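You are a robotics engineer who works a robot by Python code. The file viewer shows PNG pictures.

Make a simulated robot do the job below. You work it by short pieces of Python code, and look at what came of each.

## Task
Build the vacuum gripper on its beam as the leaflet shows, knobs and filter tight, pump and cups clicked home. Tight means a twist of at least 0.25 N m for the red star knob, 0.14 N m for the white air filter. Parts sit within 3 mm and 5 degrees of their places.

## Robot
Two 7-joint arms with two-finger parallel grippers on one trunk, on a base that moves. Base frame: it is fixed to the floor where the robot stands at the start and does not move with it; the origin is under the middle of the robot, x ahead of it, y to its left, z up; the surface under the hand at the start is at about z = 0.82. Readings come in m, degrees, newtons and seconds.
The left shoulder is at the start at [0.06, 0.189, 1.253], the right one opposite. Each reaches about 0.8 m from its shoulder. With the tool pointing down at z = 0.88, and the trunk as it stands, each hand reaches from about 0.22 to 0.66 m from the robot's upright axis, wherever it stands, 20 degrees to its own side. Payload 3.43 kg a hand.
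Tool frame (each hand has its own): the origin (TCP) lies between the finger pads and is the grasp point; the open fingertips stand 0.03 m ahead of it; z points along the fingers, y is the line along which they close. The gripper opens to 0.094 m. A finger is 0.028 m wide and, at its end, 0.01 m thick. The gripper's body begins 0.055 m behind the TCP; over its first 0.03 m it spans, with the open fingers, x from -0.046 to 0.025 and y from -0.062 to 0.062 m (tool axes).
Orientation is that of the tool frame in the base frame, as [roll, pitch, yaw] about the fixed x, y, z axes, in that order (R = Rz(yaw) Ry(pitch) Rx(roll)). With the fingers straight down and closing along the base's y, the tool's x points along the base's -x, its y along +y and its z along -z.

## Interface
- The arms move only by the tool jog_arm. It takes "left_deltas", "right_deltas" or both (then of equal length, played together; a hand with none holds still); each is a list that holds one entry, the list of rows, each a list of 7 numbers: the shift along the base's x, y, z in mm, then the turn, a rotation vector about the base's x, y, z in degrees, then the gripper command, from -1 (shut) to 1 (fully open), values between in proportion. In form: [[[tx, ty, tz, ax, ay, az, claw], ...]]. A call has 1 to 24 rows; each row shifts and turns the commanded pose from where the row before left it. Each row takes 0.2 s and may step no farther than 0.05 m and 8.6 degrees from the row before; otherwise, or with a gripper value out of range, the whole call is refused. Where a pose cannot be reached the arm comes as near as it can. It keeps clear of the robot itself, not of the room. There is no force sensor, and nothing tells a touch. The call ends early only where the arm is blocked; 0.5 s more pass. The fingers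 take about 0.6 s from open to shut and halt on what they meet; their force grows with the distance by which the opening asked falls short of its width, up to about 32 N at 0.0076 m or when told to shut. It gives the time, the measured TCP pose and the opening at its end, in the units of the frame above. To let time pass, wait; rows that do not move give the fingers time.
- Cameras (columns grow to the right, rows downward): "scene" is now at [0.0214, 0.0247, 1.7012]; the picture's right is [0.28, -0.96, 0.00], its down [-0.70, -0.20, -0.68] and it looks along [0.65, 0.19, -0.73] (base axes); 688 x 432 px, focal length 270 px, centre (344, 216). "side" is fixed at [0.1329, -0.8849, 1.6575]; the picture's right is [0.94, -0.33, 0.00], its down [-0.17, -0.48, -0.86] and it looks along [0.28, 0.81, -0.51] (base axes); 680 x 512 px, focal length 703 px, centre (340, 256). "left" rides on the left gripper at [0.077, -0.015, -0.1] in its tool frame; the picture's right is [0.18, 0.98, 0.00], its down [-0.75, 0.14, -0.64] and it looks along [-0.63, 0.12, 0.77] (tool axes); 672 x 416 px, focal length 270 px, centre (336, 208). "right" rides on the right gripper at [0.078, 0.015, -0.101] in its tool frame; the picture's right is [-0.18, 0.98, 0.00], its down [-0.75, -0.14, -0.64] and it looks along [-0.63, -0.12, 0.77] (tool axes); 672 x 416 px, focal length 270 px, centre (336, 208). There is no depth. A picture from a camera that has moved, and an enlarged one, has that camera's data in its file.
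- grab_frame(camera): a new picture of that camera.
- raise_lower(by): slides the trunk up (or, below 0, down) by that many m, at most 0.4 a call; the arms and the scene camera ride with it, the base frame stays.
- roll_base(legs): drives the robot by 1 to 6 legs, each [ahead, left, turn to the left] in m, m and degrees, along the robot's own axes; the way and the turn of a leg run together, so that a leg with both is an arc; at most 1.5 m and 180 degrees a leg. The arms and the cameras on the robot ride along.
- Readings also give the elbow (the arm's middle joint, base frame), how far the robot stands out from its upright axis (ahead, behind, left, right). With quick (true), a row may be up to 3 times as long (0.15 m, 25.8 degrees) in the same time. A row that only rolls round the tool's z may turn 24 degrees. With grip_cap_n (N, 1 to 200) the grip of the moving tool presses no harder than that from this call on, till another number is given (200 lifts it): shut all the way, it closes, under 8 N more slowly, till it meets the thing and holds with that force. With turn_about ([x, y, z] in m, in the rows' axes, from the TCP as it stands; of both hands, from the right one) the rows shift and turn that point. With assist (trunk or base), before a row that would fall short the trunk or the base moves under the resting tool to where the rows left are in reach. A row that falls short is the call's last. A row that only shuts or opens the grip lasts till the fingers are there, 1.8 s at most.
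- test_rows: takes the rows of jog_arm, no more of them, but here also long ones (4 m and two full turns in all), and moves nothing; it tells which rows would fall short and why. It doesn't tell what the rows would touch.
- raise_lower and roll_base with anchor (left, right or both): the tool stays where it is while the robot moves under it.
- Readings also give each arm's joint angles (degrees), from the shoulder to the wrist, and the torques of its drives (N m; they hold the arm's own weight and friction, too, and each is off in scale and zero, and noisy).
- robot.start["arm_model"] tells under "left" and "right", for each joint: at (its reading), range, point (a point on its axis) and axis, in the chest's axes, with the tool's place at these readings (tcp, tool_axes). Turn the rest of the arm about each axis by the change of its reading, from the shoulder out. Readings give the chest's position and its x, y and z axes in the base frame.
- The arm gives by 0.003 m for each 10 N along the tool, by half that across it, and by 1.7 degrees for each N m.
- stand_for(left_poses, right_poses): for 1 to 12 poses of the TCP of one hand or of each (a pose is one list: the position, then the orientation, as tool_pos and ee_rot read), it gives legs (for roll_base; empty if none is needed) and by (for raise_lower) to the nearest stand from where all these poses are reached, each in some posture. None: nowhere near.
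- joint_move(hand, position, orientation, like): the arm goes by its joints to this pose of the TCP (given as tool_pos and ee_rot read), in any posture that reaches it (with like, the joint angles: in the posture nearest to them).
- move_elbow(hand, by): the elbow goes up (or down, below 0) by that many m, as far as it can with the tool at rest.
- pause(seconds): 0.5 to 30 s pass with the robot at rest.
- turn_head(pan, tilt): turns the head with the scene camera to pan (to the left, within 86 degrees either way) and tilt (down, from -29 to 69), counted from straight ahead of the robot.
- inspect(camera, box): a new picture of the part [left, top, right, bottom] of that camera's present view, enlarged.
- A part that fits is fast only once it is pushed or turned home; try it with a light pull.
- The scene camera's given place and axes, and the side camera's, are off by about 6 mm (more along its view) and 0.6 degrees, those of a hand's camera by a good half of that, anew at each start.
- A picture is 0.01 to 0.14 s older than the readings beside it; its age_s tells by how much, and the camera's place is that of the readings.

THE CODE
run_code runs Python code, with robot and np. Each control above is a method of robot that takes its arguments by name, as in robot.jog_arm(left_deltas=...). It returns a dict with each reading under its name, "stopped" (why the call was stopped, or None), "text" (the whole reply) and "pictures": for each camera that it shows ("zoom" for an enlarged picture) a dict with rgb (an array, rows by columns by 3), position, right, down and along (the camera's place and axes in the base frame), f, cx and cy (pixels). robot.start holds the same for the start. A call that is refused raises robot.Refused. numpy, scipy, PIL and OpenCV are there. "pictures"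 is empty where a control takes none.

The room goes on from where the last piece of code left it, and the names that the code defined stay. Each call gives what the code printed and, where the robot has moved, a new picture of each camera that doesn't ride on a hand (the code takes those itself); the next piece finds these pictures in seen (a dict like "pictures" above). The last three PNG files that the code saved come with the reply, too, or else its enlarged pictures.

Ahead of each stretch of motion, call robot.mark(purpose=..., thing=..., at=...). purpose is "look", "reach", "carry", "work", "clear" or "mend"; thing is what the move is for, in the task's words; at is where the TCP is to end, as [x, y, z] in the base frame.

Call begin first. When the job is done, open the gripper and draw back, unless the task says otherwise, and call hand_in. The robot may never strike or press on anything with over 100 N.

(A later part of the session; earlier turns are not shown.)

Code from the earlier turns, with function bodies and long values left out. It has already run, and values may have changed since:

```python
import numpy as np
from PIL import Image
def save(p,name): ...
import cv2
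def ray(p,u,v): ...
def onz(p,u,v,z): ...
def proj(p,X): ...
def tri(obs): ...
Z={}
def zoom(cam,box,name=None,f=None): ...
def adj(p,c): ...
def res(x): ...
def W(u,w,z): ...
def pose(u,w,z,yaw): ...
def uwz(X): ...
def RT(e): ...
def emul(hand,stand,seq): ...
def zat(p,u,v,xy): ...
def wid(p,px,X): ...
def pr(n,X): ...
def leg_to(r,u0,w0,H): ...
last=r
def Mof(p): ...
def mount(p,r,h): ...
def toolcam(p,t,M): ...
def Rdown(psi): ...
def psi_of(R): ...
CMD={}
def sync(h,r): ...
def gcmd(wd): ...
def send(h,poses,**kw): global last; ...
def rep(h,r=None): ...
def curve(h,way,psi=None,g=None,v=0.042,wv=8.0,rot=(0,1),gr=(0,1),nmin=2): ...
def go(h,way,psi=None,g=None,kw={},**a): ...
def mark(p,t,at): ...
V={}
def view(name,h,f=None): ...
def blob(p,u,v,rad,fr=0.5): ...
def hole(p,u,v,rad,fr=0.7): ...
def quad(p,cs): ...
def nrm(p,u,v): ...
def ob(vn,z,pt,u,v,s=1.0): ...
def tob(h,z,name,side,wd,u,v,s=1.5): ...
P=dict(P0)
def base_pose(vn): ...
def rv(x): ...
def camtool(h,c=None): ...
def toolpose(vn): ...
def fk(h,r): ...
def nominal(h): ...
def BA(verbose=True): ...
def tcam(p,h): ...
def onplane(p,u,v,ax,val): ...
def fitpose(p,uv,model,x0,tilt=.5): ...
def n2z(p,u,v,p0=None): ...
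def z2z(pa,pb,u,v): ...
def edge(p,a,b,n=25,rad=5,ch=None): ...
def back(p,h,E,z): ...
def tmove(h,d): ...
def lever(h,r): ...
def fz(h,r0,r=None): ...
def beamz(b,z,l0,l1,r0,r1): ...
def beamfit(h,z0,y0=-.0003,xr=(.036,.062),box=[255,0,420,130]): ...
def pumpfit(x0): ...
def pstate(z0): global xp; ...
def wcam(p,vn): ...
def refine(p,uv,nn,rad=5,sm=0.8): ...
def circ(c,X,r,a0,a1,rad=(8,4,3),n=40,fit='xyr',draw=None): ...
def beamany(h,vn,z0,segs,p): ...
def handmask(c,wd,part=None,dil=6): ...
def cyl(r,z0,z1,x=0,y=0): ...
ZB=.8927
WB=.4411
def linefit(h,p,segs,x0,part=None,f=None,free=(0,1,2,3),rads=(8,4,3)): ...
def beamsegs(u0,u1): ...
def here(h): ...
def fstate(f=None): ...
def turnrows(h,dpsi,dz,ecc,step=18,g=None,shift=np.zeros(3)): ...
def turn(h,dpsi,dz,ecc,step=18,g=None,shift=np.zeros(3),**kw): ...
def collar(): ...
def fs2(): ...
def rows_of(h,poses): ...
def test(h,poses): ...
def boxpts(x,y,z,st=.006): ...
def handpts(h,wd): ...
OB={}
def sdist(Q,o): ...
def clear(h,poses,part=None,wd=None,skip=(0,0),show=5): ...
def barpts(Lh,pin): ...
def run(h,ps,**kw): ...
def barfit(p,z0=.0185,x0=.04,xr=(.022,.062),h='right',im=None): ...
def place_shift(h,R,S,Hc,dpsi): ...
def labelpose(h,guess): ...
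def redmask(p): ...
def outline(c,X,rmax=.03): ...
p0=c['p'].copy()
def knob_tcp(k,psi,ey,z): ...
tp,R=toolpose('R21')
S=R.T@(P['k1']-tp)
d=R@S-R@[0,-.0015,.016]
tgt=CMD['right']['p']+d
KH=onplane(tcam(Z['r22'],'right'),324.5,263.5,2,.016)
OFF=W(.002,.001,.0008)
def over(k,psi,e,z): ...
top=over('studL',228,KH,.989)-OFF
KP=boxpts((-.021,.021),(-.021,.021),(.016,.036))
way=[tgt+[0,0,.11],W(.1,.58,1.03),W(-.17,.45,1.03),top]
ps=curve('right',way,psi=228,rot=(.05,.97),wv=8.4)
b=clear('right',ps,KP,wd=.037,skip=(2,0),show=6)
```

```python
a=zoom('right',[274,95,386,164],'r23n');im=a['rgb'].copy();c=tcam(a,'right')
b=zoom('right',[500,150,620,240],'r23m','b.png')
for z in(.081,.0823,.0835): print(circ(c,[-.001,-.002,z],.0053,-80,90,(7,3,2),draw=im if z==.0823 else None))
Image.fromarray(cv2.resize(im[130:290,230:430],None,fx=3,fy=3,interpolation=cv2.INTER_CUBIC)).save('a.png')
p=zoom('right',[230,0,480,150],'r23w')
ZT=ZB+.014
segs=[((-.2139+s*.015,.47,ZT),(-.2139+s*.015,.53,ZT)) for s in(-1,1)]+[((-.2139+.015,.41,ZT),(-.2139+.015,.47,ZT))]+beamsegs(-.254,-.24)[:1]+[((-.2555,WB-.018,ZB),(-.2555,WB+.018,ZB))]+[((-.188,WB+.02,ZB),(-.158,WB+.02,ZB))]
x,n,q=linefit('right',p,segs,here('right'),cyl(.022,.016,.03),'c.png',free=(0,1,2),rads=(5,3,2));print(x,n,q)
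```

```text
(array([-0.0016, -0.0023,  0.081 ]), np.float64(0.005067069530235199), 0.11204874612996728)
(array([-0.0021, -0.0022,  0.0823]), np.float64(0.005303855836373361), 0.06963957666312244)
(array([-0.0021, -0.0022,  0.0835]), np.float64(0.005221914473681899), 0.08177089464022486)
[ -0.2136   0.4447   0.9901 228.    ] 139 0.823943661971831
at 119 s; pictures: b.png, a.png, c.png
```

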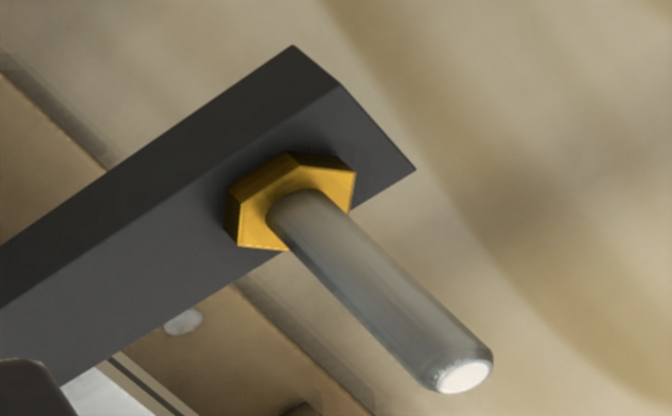

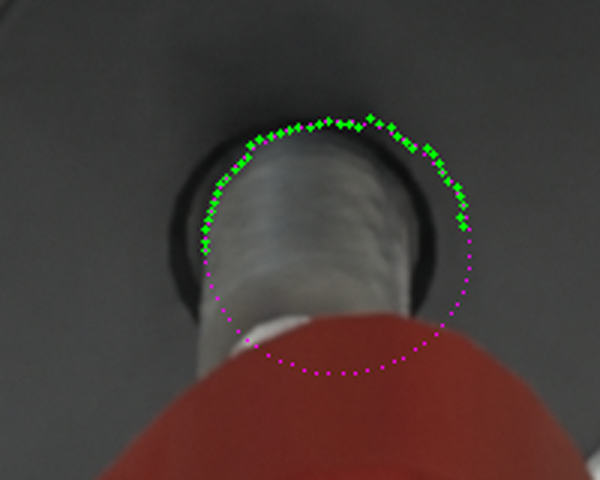

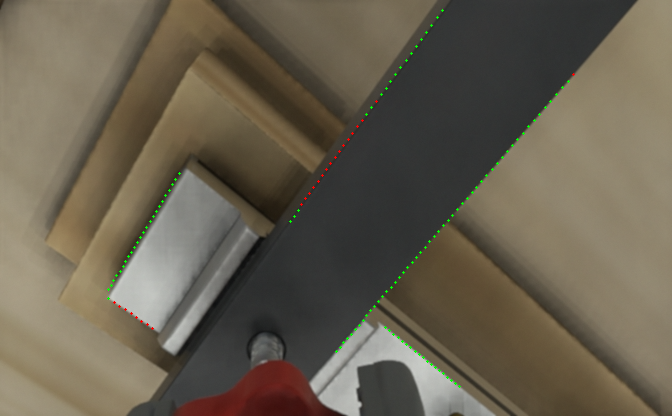

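```python
for zt in(.989,.990):
    print('ring',onplane(c,331.5,211.7,2,zt-ZT)*1000,'tip near edge',onplane(c,331,235.7,2,zt-.9203)*1000)
print('top face radius',np.linalg.norm(onplane(tcam(Z['r19'],'right'),387,230,2,.0403)-onplane(tcam(Z['r19'],'right'),433,225,2,.0403))*500)
KH2=onplane(tcam(Z['r23'],'right'),327,287.5,2,.016);print(KH2*1000)
print(Rdown(228).inv().apply(P['studL']-W(*x[:3]))*1000)
tp,R=toolpose('R23');print(R.T@(P['studL']-tp)*1000,uwz(tp),uwz(R[:,2]))
```

```text
ring [-1.6509 -3.4842 82.3   ] tip near edge [ 1.3834 -2.6702 68.7   ]
ring [-2.0774 -3.5898 83.3   ] tip near edge [ 0.9408 -2.7794 69.7   ]
top face radius 3.135733122482031
[-0.4562 -1.7749 16.    ]
[-1.8089 -3.1106 70.0018]
[-0.9762 -3.0593 68.1276] [-0.2132  0.4443  0.9882] [ 0.0027 -0.0023 -1.    ]
at 119 s; pictures: none, as the robot has not moved
```

```python
mark('work','red star knob',over('studL',228,KH,ZT+.036))
pA=tmove('right',[-1.45,-1.5,0]);ZK=.9896  # true tool height at pA
go('right',[pA-[0,0,.012],pA-[0,0,.030]],v=.012);rfree=last
go('right',[pA-[0,0,.041]],v=.004);print(fz('right',rfree))
def kstate(uS,f=None,fixz=False):
    p=zoom('right',[150,0,520,229]);L=.11 if abs(uS+.034)>.01 else .05
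    segs=[((uS+s*.015,WB+t*.024,ZT),(uS+s*.015,WB+t*L,ZT)) for s in(-1,1) for t in(-1,1)]
    x0=here('right');x,n,q=linefit('right',p,segs,x0,cyl(.022,.016,.03),f,free=(0,2,3),rads=(4,2.5,2))
    print('u %.2f psi %.2f gap %.2f cmdgap %.2f'%(x[0]*1000,x[3],(x[2]-ZT-.036)*1000,(CMD['right']['p'][2]+ZK-pA[2]-ZT-.036)*1000),n,round(q,2));return x
kstate(-.2139,'a.png');zoom('right',[265,110,400,220],'r24','b.png');zoom('left',[20,70,132,140],None,'c.png')
```

```text
t 119.8 cmd [-215.2  439.7  958.2] 228.0 err [0.8 0.6 1.3] [-0.13 -0.29  0.25] w 0.0361 tq [0.59, -16.46, -9.83, -3.65, 0.07, -0.08, 0.08] J7 -158.4
t 121.0 cmd [-215.2  439.7  947.2] 228.0 err [1.7 2.1 0.1] [-0.06 -0.22  0.25] w 0.0361 tq [-0.59, -16.17, -10.93, -4.87, 0.19, -0.12, 0.11] J7 -158.4
[ 0.6 -3.2 -6.6]
u -212.81 psi 228.31 gap 5.06 cmdgap 5.90 83 0.99
at 121 s; pictures: scene, side, a.png, b.png, c.png
```

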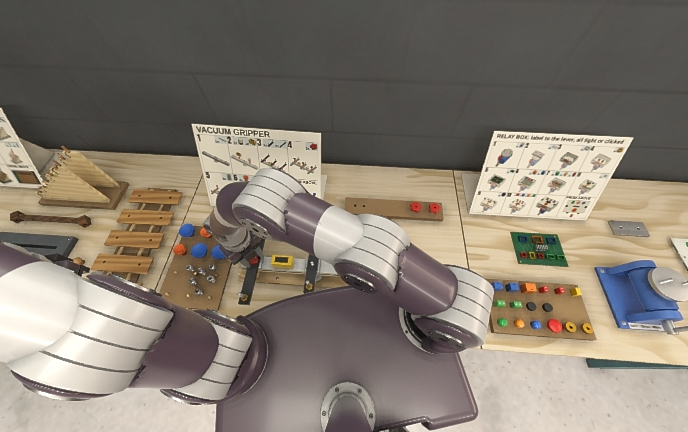

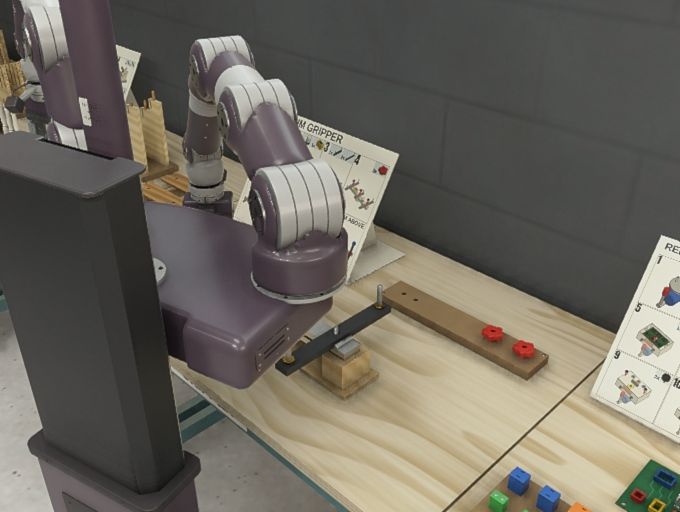

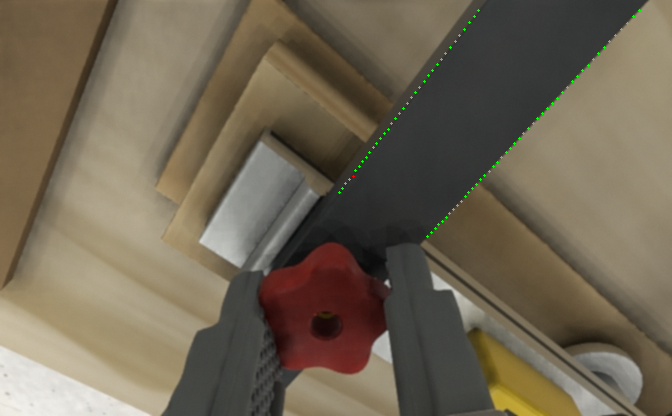

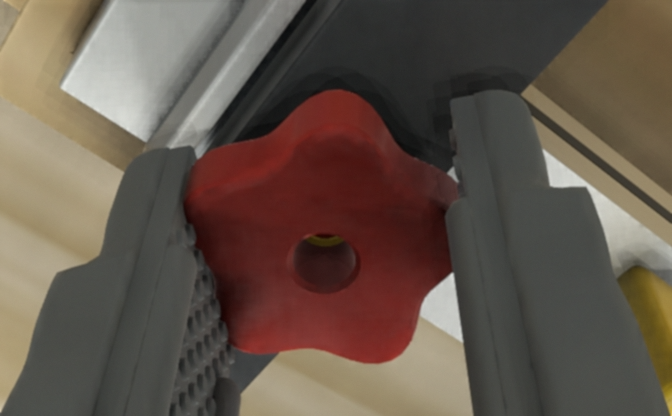

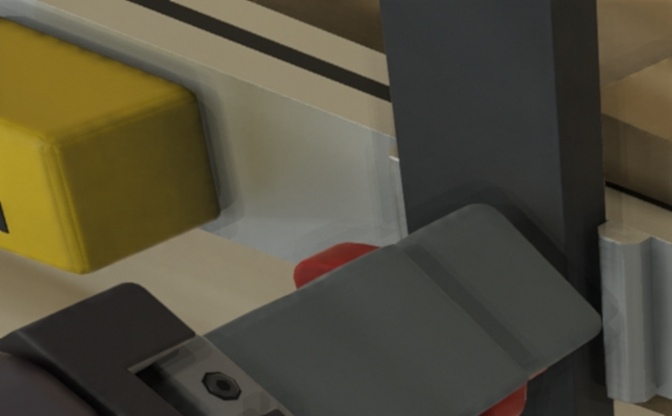

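```python
go('right',[pA-[0,0,.0438]],v=.003);print(fz('right',rfree));kstate(-.2139,'a.png')
```

```text
t 121.6 cmd [-215.2  439.7  944.4] 228.0 err [1.7 2.1 2.9] [-0.06 -0.22  0.25] w 0.0361 tq [-0.75, -12.41, -8.3, -3.83, 0.25, -0.56, 0.14] J7 -158.4
[ 8.3  4.4 -1. ]
u -212.95 psi 228.23 gap 5.12 cmdgap 3.10 83 0.94
at 122 s; pictures: scene, side, a.png
```

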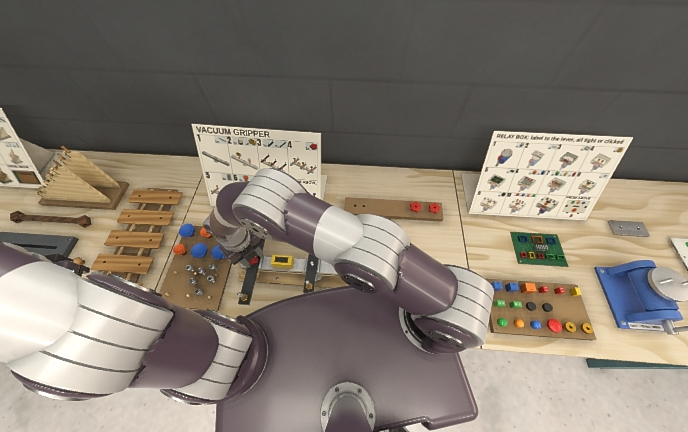

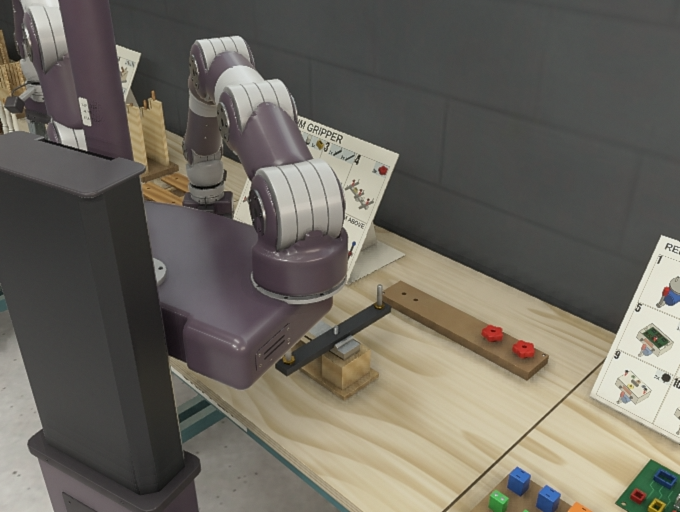

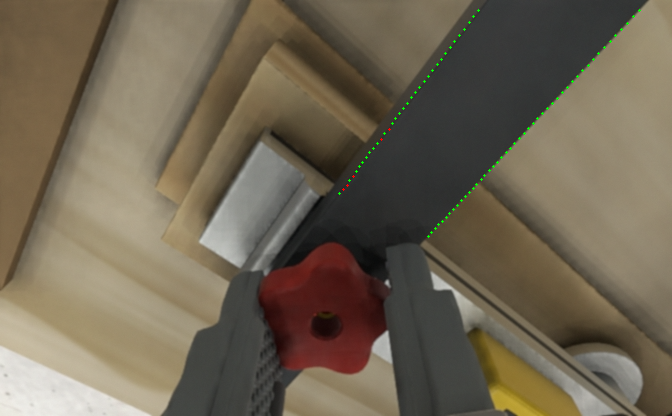

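```python
ECC=np.array([-.45,-1.8])
turn('right',-180,.0004,ECC,step=21);kstate(-.2139)
turn('right',-142,-.0005,ECC,step=21);kstate(-.2139,'a.png');print(last['right_joint angles']);zoom('right',[265,110,400,220],'r25','b.png')
```

```text
t 124.0 cmd [-217.   436.4  944.8] 48.0 err [1.2 1.8 2.6] [0.13 0.29 0.55] w 0.0361 tq [-1.34, -13.27, -7.96, -3.02, 0.49, 0.21, 0.14] J7 21.8
u -216.24 psi 48.54 gap 1.95 cmdgap 3.50 84 0.94
t 126.0 cmd [-216.4  439.9  944.3] -94.0 err [1.5 2.8 2. ] [ 0.18 -0.31  0.35] w 0.0361 tq [-2.83, -14.42, -8.99, -4.21, 0.67, -0.93, 0.15] J7 164.0
u -215.54 psi -93.59 gap 6.18 cmdgap 3.00 173 0.99
[-55.4, 61.8, 9.6, 71.8, -0.4, 37.0, 164.0]
at 126 s; pictures: scene, side, a.png, b.png
```

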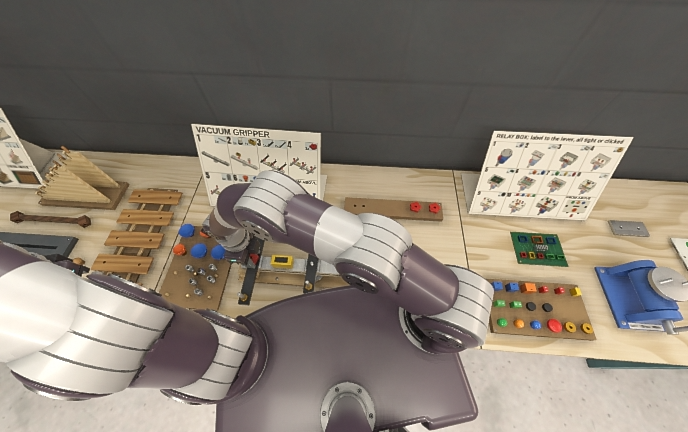

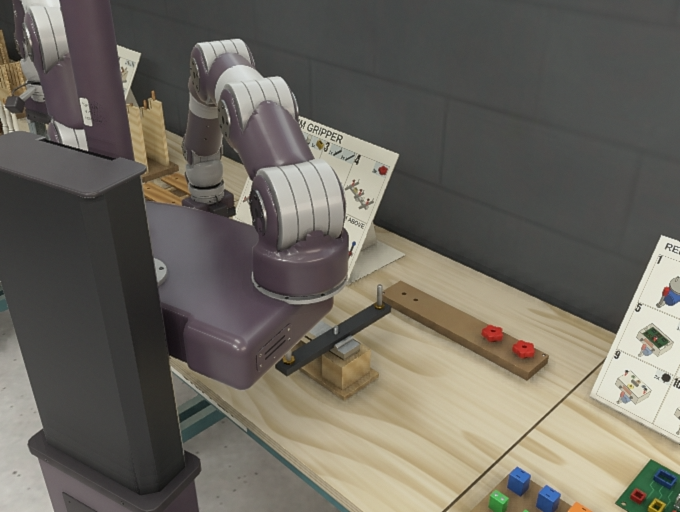

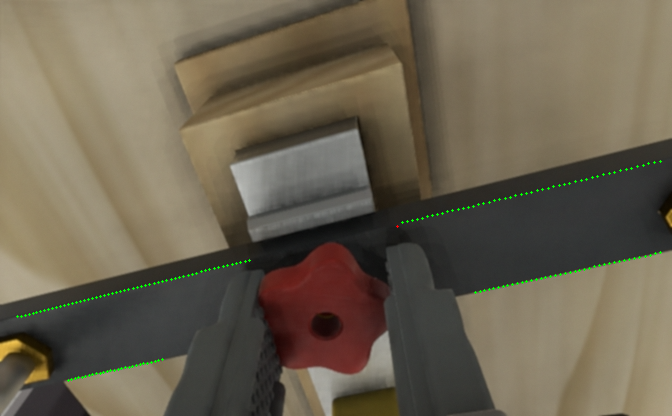

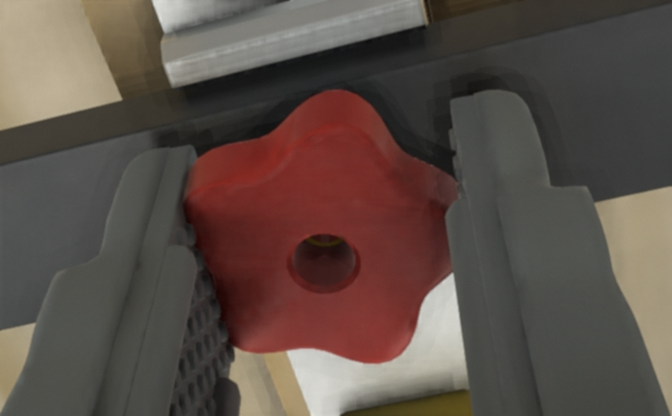

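```python
def rewind(h,dpsi,e0,e1,dz,shift=np.zeros(3),wd=.053,cap=None,close=True):
    c=CMD[h];ax=c['p']+c['R'].apply(np.r_[e0,0]/1000.);g=gcmd(wd)
    send(h,[(c['p']+[0,0,dz*.6]+shift*.6,c['psi'],g)])
    n=int(np.ceil(abs(dpsi)/23+.9));w_=np.ones(n);w_[0]=w_[-1]=.55;s=np.cumsum(w_)/w_.sum();p0=c['psi'];ps=[]
    for t in s:
        k=.6+.4*t;e=np.r_[e0*(1-t)+e1*t,0]/1000.;ps.append((ax+np.array([0,0,dz*k])+shift*k-Rdown(p0+dpsi*t).apply(e),p0+dpsi*t,g))
    try: r=send(h,ps)
    except robot.Refused as ex: print('refused',ex);r=send(h,ps,quick=True)
    rep(h)
    if close: grip(h,cap)
def grip(h,cap=None):
    c=CMD[h];send(h,[(c['p'].copy(),c['psi'],-1)],**({} if cap is None else {'grip_cap_n':cap}));rep(h)
E1=np.array([-.2,1.8])
rewind('right',324,ECC,E1,.0017,shift=W(0,.0008,0),close=False)
kstate(-.2139);zoom('right',[265,110,400,220],'r26','a.png');zoom('left',[20,70,132,140],'l26','c.png')
```

```text
t 130.9 cmd [-217.4  437.6  946. ] 230.0 err [ 3.5  0.5 -0.3] [ 0.04 -0.42  0.15] w 0.0529 tq [0.12, -15.8, -9.8, -3.75, 0.02, -0.13, 0.12] J7 -159.8
u -214.62 psi 230.20 gap 2.59 cmdgap 4.70 92 0.91
at 131 s; pictures: scene, side, a.png, c.png
```

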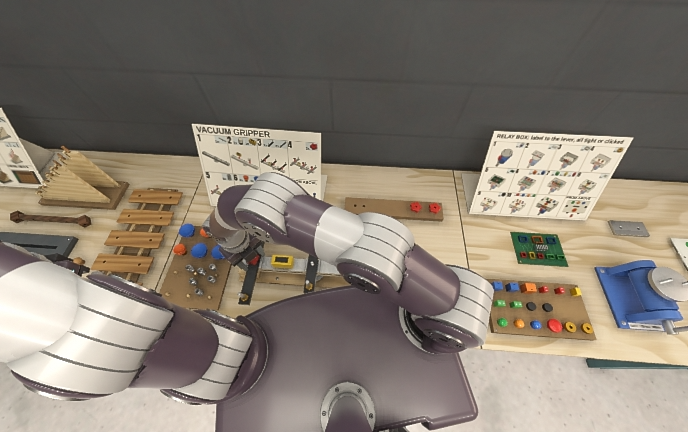

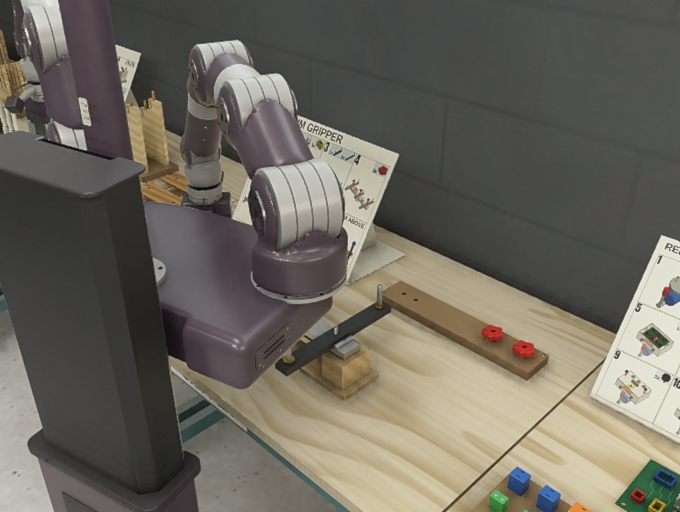

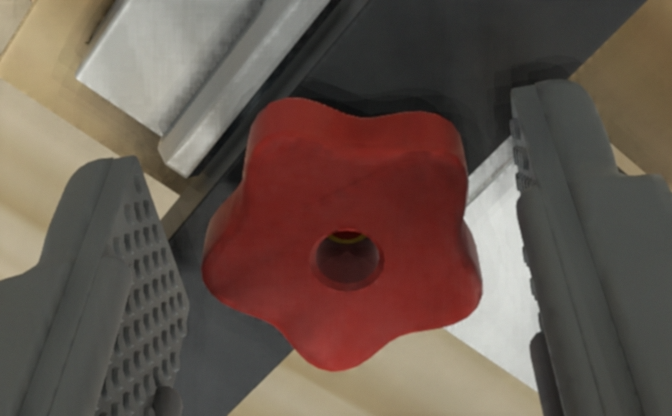

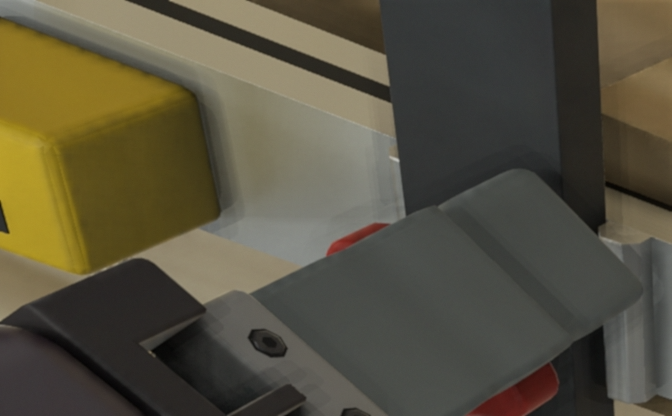

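```python
def knobz(p,zt,psi,corner,holeuv,Xc,S):
    c=tcam(p,'right');R=Rdown(psi).as_matrix();a=onplane(c,*corner,2,zt-Xc[2]);t=Xc-R@a;s=R.T@(S-t)
    k=onplane(c,*holeuv,0,s[0]);return np.round(np.r_[s[:2],k[1:],t[2]-k[2]]*1000,2)
Xc=W(-.2541,WB-.02,ZB)
print(knobz(Z['r24'],.9475,228.3,(62,88),(324.5,263.5),Xc,P['studL']))
print(knobz(Z['r26'],.9457,230.2,(77,77),(346,259.5),Xc,P['studL']))
```

```text
[ -0.36  -1.62  -1.87  16.05 931.45]
[  0.3    1.53   1.31  15.18 930.52]
at 131 s; pictures: none, as the robot has not moved
```

```python
CMD['right']['p']=CMD['right']['p'].copy()
send('right',[(tmove('right',[.3,-.4,0]),CMD['right']['psi'],-1)]);rep('right')
E1=np.array([0,1.8])
turn('right',-324,-.0011,E1,step=23);print(last['right_joint angles'])
E2=np.array([0,-1.8])
if last['right_joint torques'][6]<.22:
    rewind('right',324,E1,E2,0,close=False);zoom('right',[265,110,400,220],'r27','a.png')
```

```text
t 131.9 cmd [-217.9  437.5  946. ] 230.0 err [ 3.9  0.4 -0.2] [ 0.04 -0.42  0.15] w 0.036 tq [-1.27, -15.66, -10.87, -5.07, 0.27, -0.41, 0.16] J7 -159.7
t 135.3 cmd [-216.9  437.1  944.9] -94.0 err [ 2.5  2.  -0.8] [ 0.08 -0.31  0.25] w 0.036 tq [-2.4, -15.3, -9.96, -4.5, 0.7, -0.46, 0.12] J7 164.4
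[-55.8, 60.8, 12.3, 70.4, -0.4, 36.6, 164.4]
t 139.6 cmd [-215.6  440.3  944.9] 230.0 err [ 1.8  1.6 -0.6] [ 0.04 -0.42  0.35] w 0.0529 tq [0.17, -15.82, -9.59, -3.53, 0.02, -0.07, 0.12] J7 -160.4
at 140 s; pictures: scene, side, a.png
```

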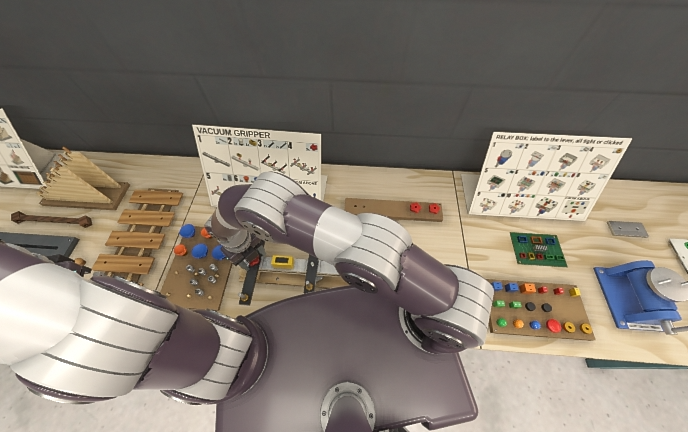

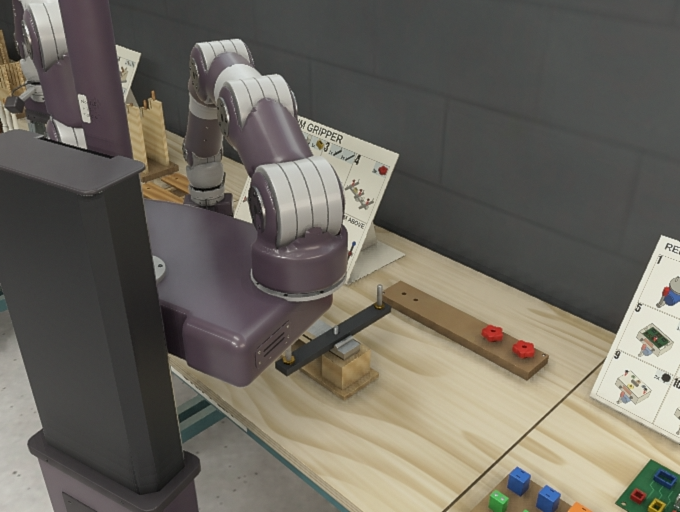

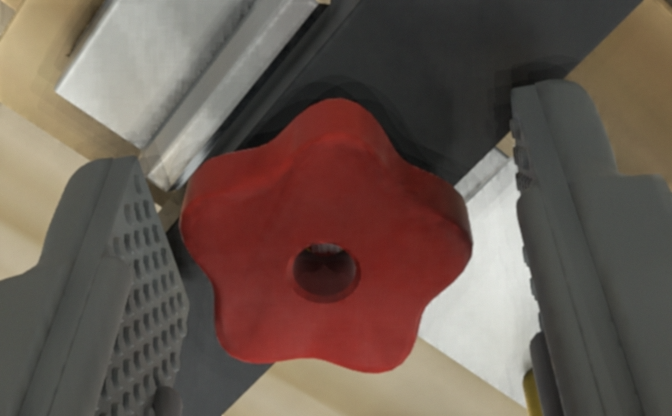

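```python
print(knobz(Z['r27'],.9444,230.35,(56,92),(324.5,272.5),Xc,P['studL']))
cD=wcam(Z['dk'],'D0');print('knob top',zat(cD,317,213,P['k2']),'boss near bottom edge');
az2=np.degrees(np.arctan2(*(cD['position']-P['k2'])[[1,0]]))
print(wid(cD,1,P['k2'])*1000)
for r_ in(.007,.008,.009):
    X=P['k2']+r_*np.array([np.cos(np.radians(az2)),np.sin(np.radians(az2)),0]);print(r_,zat(cD,316,281,X))
```

```text
[ -1.1   -2.27  -2.    14.92 929.48]
knob top 0.8577309129694782 boss near bottom edge
0.3169338198812915
0.007 0.8364506872066221
0.008 0.8371961288228057
0.009 0.8379415704389893
at 140 s; pictures: none, as the robot has not moved
```

```python
send('right',[(CMD['right']['p']+W(.0007,0,.0006),CMD['right']['psi'],-1)]);rep('right')
E2=np.array([-.5,-1.8]);TOT=646
turn('right',-324,-.0011,E2,step=23);TOT+=324
if last['right_joint torques'][6]<.22:
    E1=np.array([0,1.8]);rewind('right',324,E2,E1,0,close=False);zoom('right',[265,110,400,220],'r28','a.png')
```

```text
t 140.8 cmd [-214.9  440.3  945.5] 230.0 err [ 1.1  1.5 -1.1] [-0.1  -0.44  0.25] w 0.036 tq [-0.51, -18.53, -11.18, -4.66, 0.16, 0.0, 0.16] J7 -160.3
t 144.2 cmd [-216.   440.4  944.4] -94.0 err [ 1.9  1.6 -0.8] [ 0.09 -0.21 -0.05] w 0.036 tq [-1.28, -18.33, -10.93, -3.65, 0.33, 0.35, 0.15] J7 164.1
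t 149.1 cmd [-216.8  437.2  944.4] 230.0 err [ 1.8  1.2 -0.2] [ 0.09 -0.2   0.45] w 0.0529 tq [-0.26, -15.07, -9.79, -3.87, -0.06, -0.04, 0.13] J7 -159.8
at 149 s; pictures: scene, side, a.png
```

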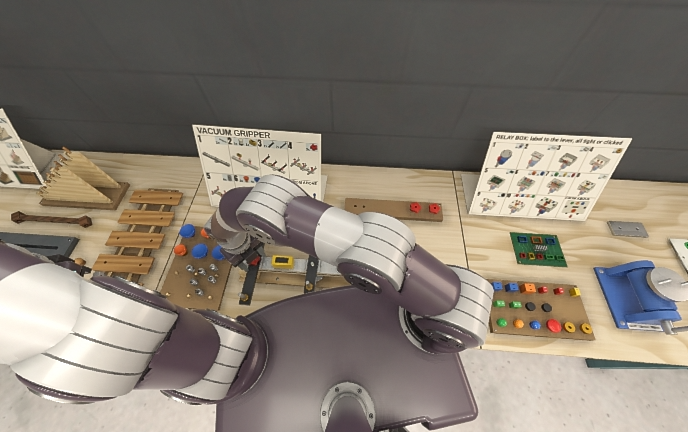

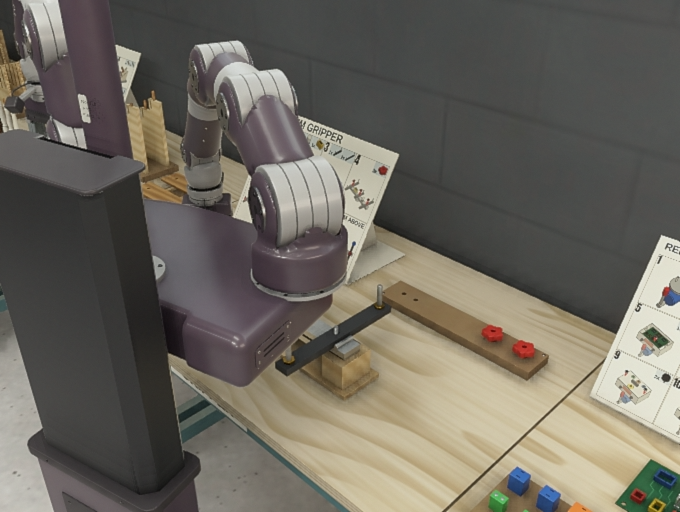

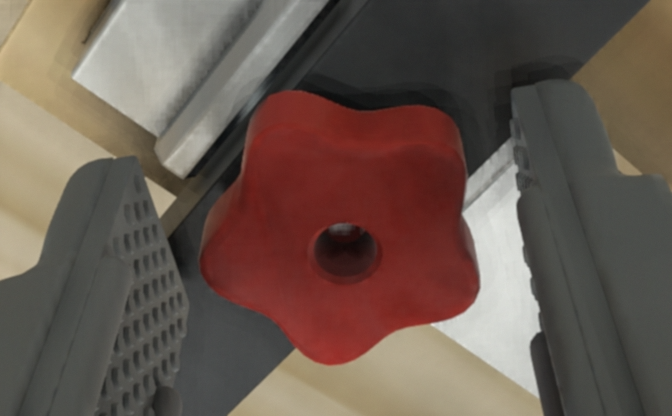

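```python
print(knobz(Z['r28'],.9441,230.4,(73,77),(344.5,252.5),Xc,P['studL']))
send('right',[(tmove('right',[.2,-.3,0]),CMD['right']['psi'],-1)],grip_cap_n=16);rep('right')
E1=np.array([.1,1.8])
for a in(130,97,97):
    turn('right',-a,-.00125*a/360,E1,step=21);TOT+=a
    if last['right_joint torques'][6]>.24: break
print(TOT);zoom('right',[265,110,400,220],'r29','a.png')
```

```text
[  0.89   1.41   1.21  16.09 928.01]
t 150.0 cmd [-217.2  437.1  944.4] 230.0 err [ 1.6  1.4 -0.2] [ 0.04 -0.42  0.45] w 0.0367 tq [-1.06, -15.88, -9.49, -3.63, 0.06, -0.09, 0.16] J7 -159.8
t 152.0 cmd [-216.5  440.3  943.9] 100.0 err [ 0.9  2.1 -0.2] [-0.23  0.16  0.15] w 0.0365 tq [0.71, -14.03, -7.23, -1.61, -0.23, 0.58, 0.07] J7 -30.9
t 153.7 cmd [-214.3  438.7  943.6] 3.0 err [1.  3.6 0.1] [ 0.39  0.22 -0.05] w 0.0365 tq [-2.33, -13.91, -7.88, -2.09, 0.74, 0.48, 0.13] J7 67.4
t 155.3 cmd [-216.1  436.7  943.3] -94.0 err [2.3 2.  0.3] [ 0.1  -0.01 -0.15] w 0.0365 tq [-0.08, -14.31, -8.42, -3.03, 0.16, -0.01, 0.15] J7 164.3
1294
at 155 s; pictures: scene, side, a.png
```

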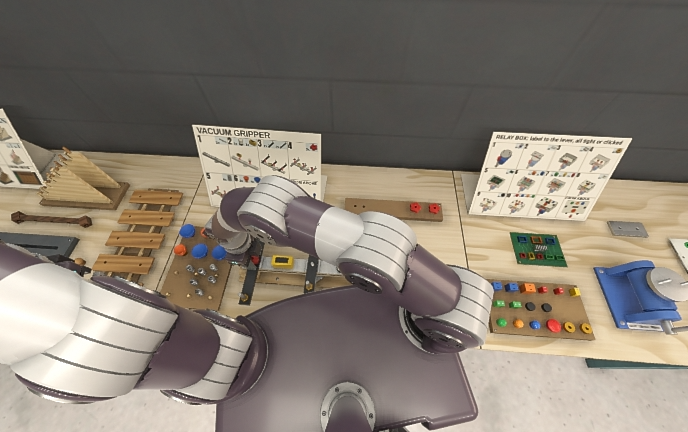

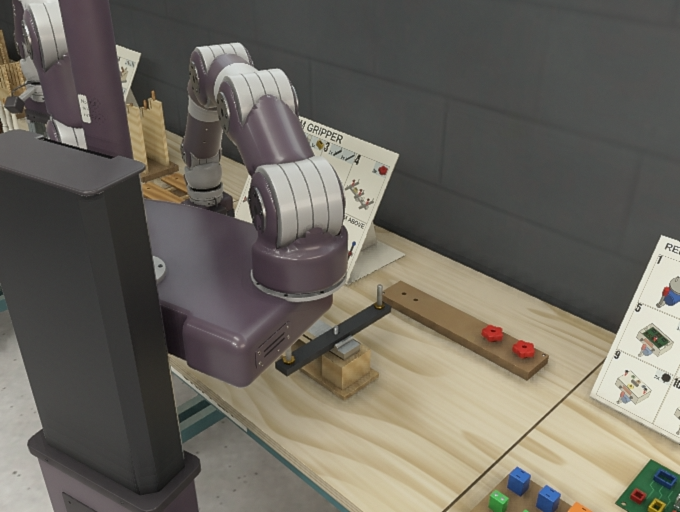

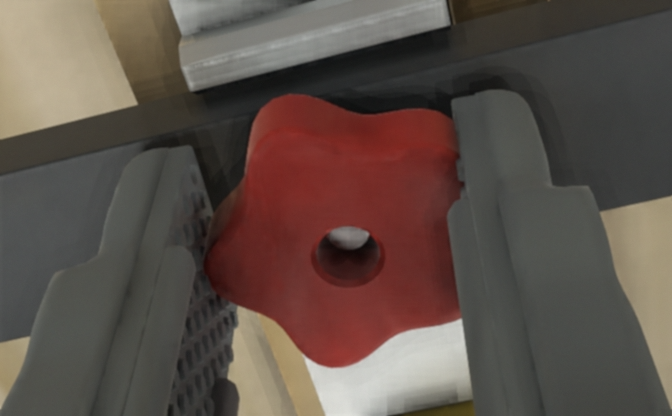

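```python
E2=np.array([0,-1.8]);rewind('right',252,E1,E2,0,cap=20)
turn('right',-72,-.00025,E2,step=21);TOT+=72
while last['right_joint torques'][6]<.22 and CMD['right']['psi']>-78:
    turn('right',-16,-.00005,E2,step=17);TOT+=16
print(TOT);zoom('right',[265,110,400,220],'r30','a.png')
```

```text
t 158.7 cmd [-214.4  437.9  943.3] 158.0 err [ 1.9  2.1 -2.4] [-0.2  -0.24  0.45] w 0.0534 tq [-0.33, -15.86, -9.72, -3.74, -0.05, -0.13, 0.08] J7 -88.7
t 159.6 cmd [-214.4  437.9  943.3] 158.0 err [ 2.6  2.7 -0.4] [-0.28 -0.43  0.45] w 0.0361 tq [-0.24, -14.68, -9.68, -3.58, 0.22, 0.16, 0.02] J7 -88.7
t 161.0 cmd [-216.2  436.7  943. ] 86.0 err [ 3.3  1.8 -0.6] [-0.2   0.01  0.25] w 0.0361 tq [-0.99, -15.32, -10.53, -4.66, 0.23, -0.33, 0.11] J7 -16.5
t 161.5 cmd [-216.7  436.8  943. ] 70.0 err [ 3.4  1.7 -0.6] [-0.32  0.01  0.25] w 0.0361 tq [0.04, -15.63, -10.77, -5.21, 0.22, -0.39, 0.07] J7 -0.6
t 162.1 cmd [-217.1  437.1  942.9] 54.0 err [ 1.7  1.7 -1. ] [-0.42 -0.07  0.45] w 0.0361 tq [1.13, -16.36, -10.41, -4.33, -0.09, -0.24, 0.09] J7 15.2
t 162.7 cmd [-217.5  437.4  942.9] 38.0 err [ 1.6  1.5 -1. ] [-0.28  0.03  0.35] w 0.0361 tq [1.17, -15.12, -10.36, -4.49, -0.23, -0.22, 0.07] J7 31.3
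t 163.3 cmd [-217.8  437.9  942.8] 22.0 err [1.7 2.4 0.1] [-0.26  0.11  0.25] w 0.0361 tq [1.3, -15.27, -10.35, -4.47, -0.16, -0.1, 0.06] J7 47.5
t 164.0 cmd [-217.9  438.3  942.8] 6.0 err [1.6 2.3 0.1] [-0.01  0.1   0.25] w 0.0361 tq [1.1, -15.85, -10.17, -4.28, -0.08, -0.44, 0.29] J7 63.6
1446
at 164 s; pictures: scene, side, a.png
```

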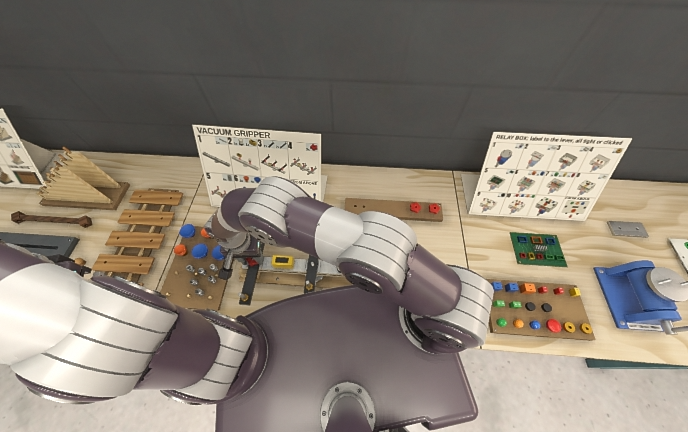

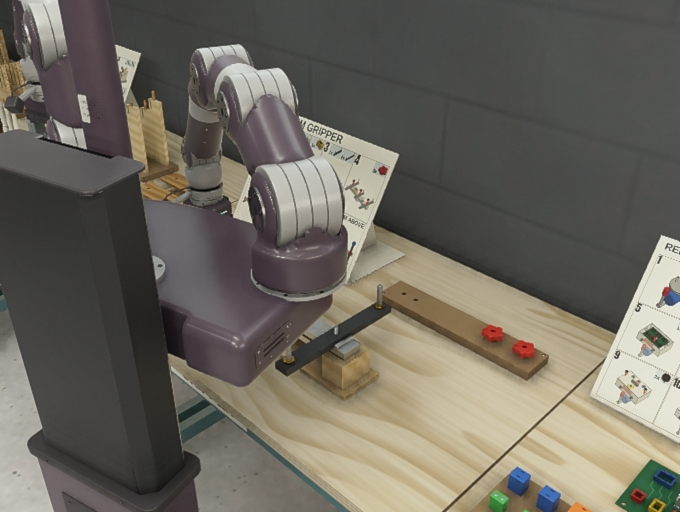

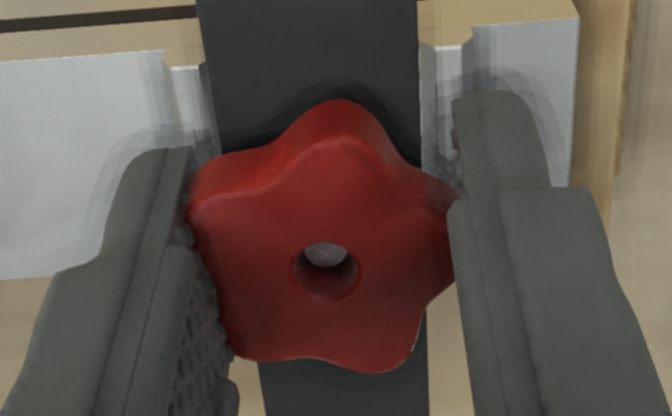

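```python
for i in range(5):
    turn('right',-5,0,E2);TOT+=5
    if last['right_joint torques'][6]>.47: break
print(TOT);zoom('right',[265,110,400,220],'r31','a.png')
```

```text
t 164.5 cmd [-217.9  438.5  942.8] 1.0 err [ 1.   1.2 -1.1] [-0.    0.1   0.95] w 0.0361 tq [1.8, -15.68, -9.39, -3.33, -0.06, 0.05, 0.37] J7 68.0
t 165.0 cmd [-217.9  438.7  942.8] -4.0 err [ 1.   1.2 -1.2] [-0.09  0.11  0.95] w 0.0361 tq [-0.08, -15.47, -10.04, -4.05, 0.44, -0.02, 0.42] J7 73.2
t 165.5 cmd [-217.9  438.8  942.8] -9.0 err [ 2.   2.9 -1.2] [-0.11 -0.08  0.95] w 0.0362 tq [-0.82, -15.59, -10.21, -3.85, 0.6, -0.14, 0.5] J7 78.2
1461
at 165 s; pictures: scene, side, a.png
```

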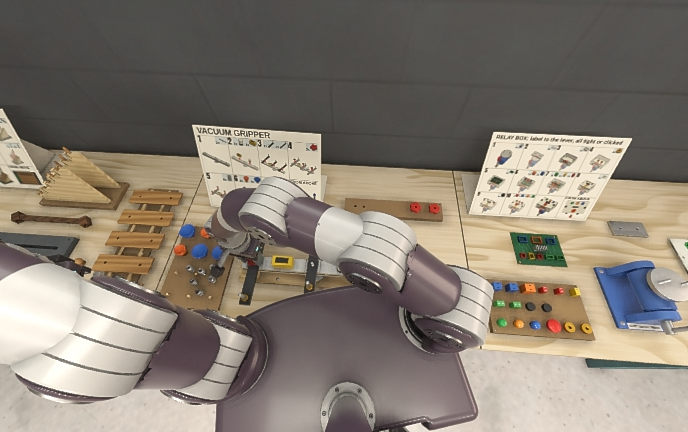

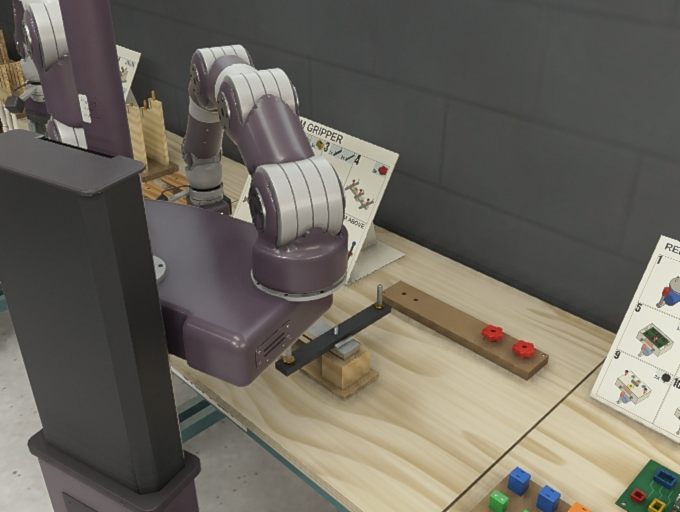

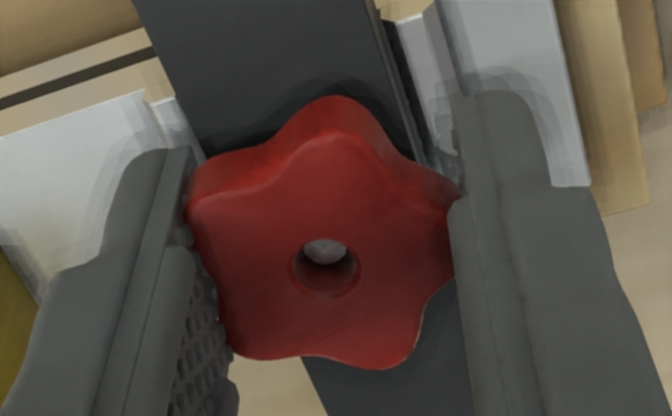

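```python
zoom('left',[0,20,170,170],'l31','a.png');zoom('scene',[215,215,345,315],'s31','b.png');zoom('right',[230,0,480,155],'r31w','c.png')
```

```text
at 165 s; pictures: a.png, b.png, c.png
```

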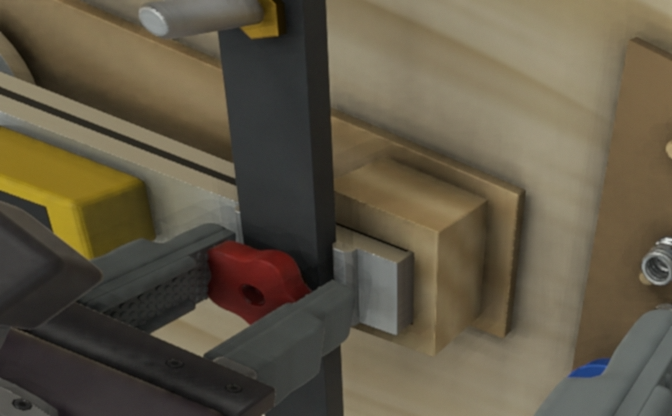

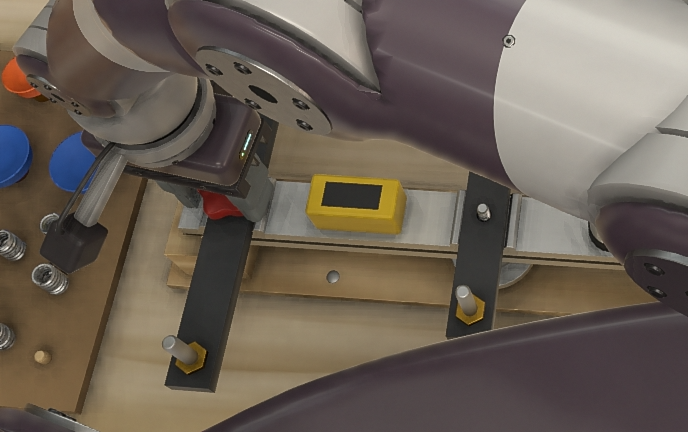

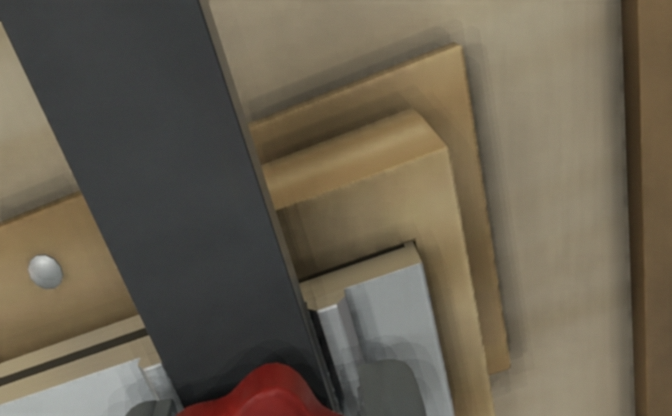

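```python
c=CMD['right'];p0=c['p'].copy();OFF=W(.002,.0015,.0005)
mark('clear','red star knob',p0+[0,0,.05])
send('right',[(p0.copy(),c['psi'],gcmd(.054))],grip_cap_n=200)
OB['kL']=('c',-.214,.441,.021,ZT,ZT+.02)
mark('reach','red star knob',knob_tcp('k2',108,-.0018,.8732))
top=knob_tcp('k2',108,-.0018,.925)-OFF
way=[p0+[0,0,.09],W(-.05,.56,1.03),W(.22,.68,1.01),top]
ps=curve('right',way,psi=107.7,rot=(.06,.97),wv=8.4);b=clear('right',ps,skip=(1,0),show=6);print(len(ps))
if sorted(v[0] for v in b.values())[0]>.003 and len(ps)<=24:
    run('right',ps)
    view('R32','right','a.png');zoom('right',[265,85,400,170],'r32','b.png');zoom('left',[0,20,170,170],'l32','c.png')
```

```text
clear [('kL', np.float64(4.5), 1), ('barL', np.float64(15.8), 1), ('sL', np.float64(21.4), 1), ('pump', np.float64(21.5), 2), ('beam', np.float64(27.7), 1), ('k2', np.float64(37.9), 21)]
22
t 171.3 cmd [302.4 698.8 924.5] 107.7 err [ 2.   1.5 -1.3] [-0.29 -0.09  0.45] w 0.0539 tq [-0.34, -14.43, -8.47, -2.61, 0.03, -0.13, 0.13] J7 -115.4
at 171 s; pictures: scene, side, a.png, b.png, c.png
```

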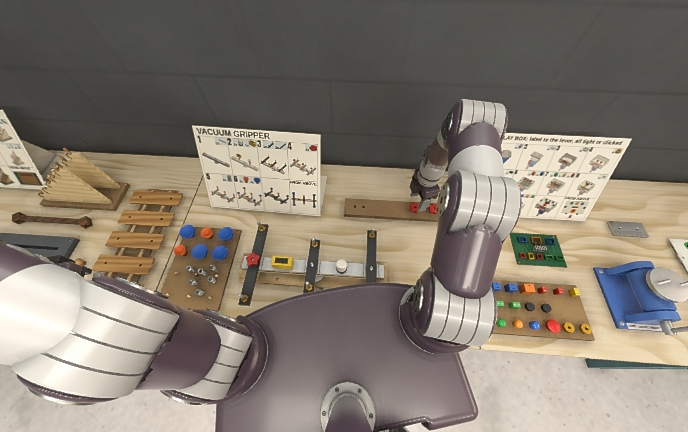

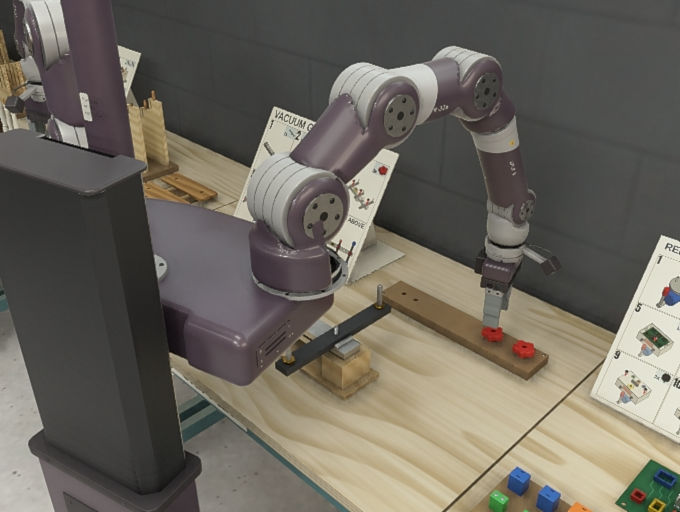

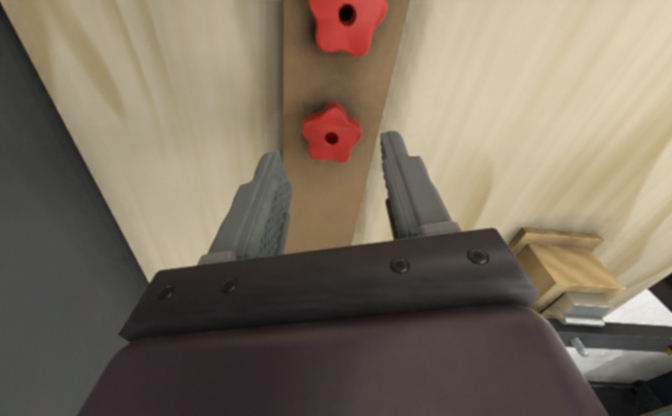

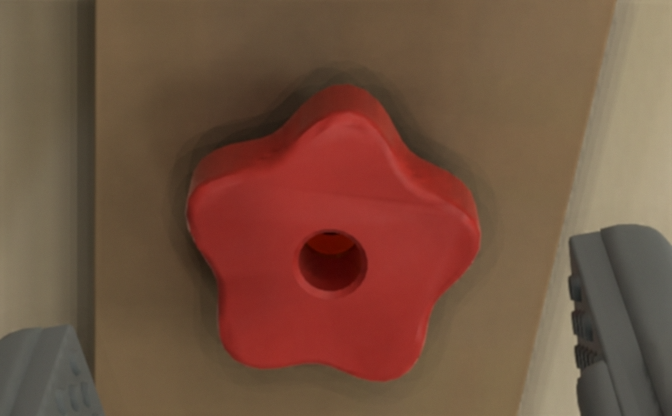

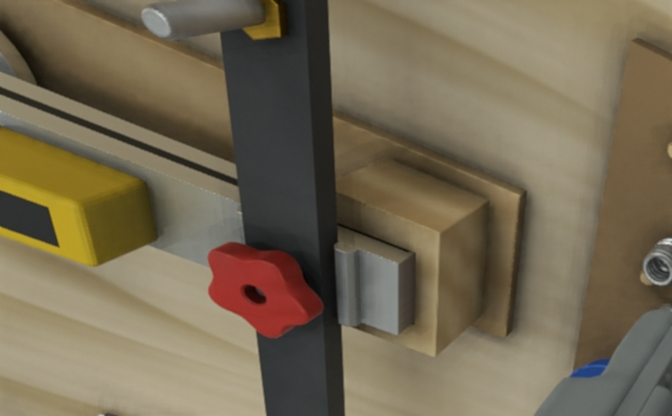

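```python
print(last['robot x, y, heading'],last['chest position'])
def pickknob(vn,z,k,uv):
    tp,R=toolpose(vn);zz=(R.T@(P[k]-tp))[2];S=onplane(tcam(Z[z],'right'),*uv,2,zz);print('knob in tool',S*1000,R.T@(P[k]-tp)*1000)
    d=R@S-R@[0,-.0018,.016];tgt=CMD['right']['p']+d
    go('right',[tgt+[0,0,.03],tgt],v=.018);send('right',[(tgt,CMD['right']['psi'],-1)]);rep('right');OB.pop(k);return tgt
ob('R32','r32','k2',333.5,264.5,1.0);ob('R32',V['R32']['pic'],'k3',347.3,14.6,.6);BA(False)
tgt=pickknob('R32','r32','k2',(333.5,264.5))
zoom('right',[265,110,400,220],'r33','c.png')
KH=np.array([0,-.0018,.016])
mark('carry','red star knob',over('studM',220,KH,.949))
top=over('studM',220,KH,.997)-OFF
way=[tgt+[0,0,.11],W(.18,.60,1.03),W(-.0,.46,1.035),top]
ps=curve('right',way,psi=220,rot=(.05,.97),wv=8.4);b=clear('right',ps,KP,wd=.037,skip=(2,0),show=6);test('right',ps[:24]);print(len(ps))
if min(v[0] for v in b.values())>.006 and len(ps)<=24:
    run('right',ps)
    view('R34','right','a.png');zoom('right',[274,95,386,200],'r34','b.png')
```

```text
[0.1878, 0.0003, 40.3] [0.1864, 0.0022, 1.2598]
knob in tool [-0.7926 -1.1215 65.0955] [-0.7625 -1.1565 65.0955]
t 172.6 cmd [301.9 697.7 875.4] 107.7 err [ 1.8  0.6 -3.2] [-0.38 -0.12  0.45] w 0.0539 tq [-0.06, -14.78, -8.27, -2.4, -0.03, -0.13, 0.11] J7 -115.5
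t 173.7 cmd [301.9 697.7 875.4] 107.7 err [ 1.6  0.9 -2.9] [-0.51 -0.06  0.25] w 0.0359 tq [0.01, -14.43, -8.85, -2.46, 0.03, -0.05, 0.08] J7 -115.1
clear [('tray', np.float64(21.9), 2), ('k3', np.float64(24.4), 2), ('M2', np.float64(32.1), 18), ('M1', np.float64(35.5), 19), ('R2', np.float64(37.3), 10), ('sM', np.float64(40.8), 19)]
20 every row is in reach
20
t 178.7 cmd [-34.4 441.1 996.5] 220.0 err [ 2.4  1.8 -1.9] [ 0.04 -0.36  0.55] w 0.0359 tq [0.01, -10.52, -8.09, -2.05, -0.05, -0.1, 0.16] J7 -160.6
at 179 s; pictures: scene, side, c.png, a.png, b.png
```

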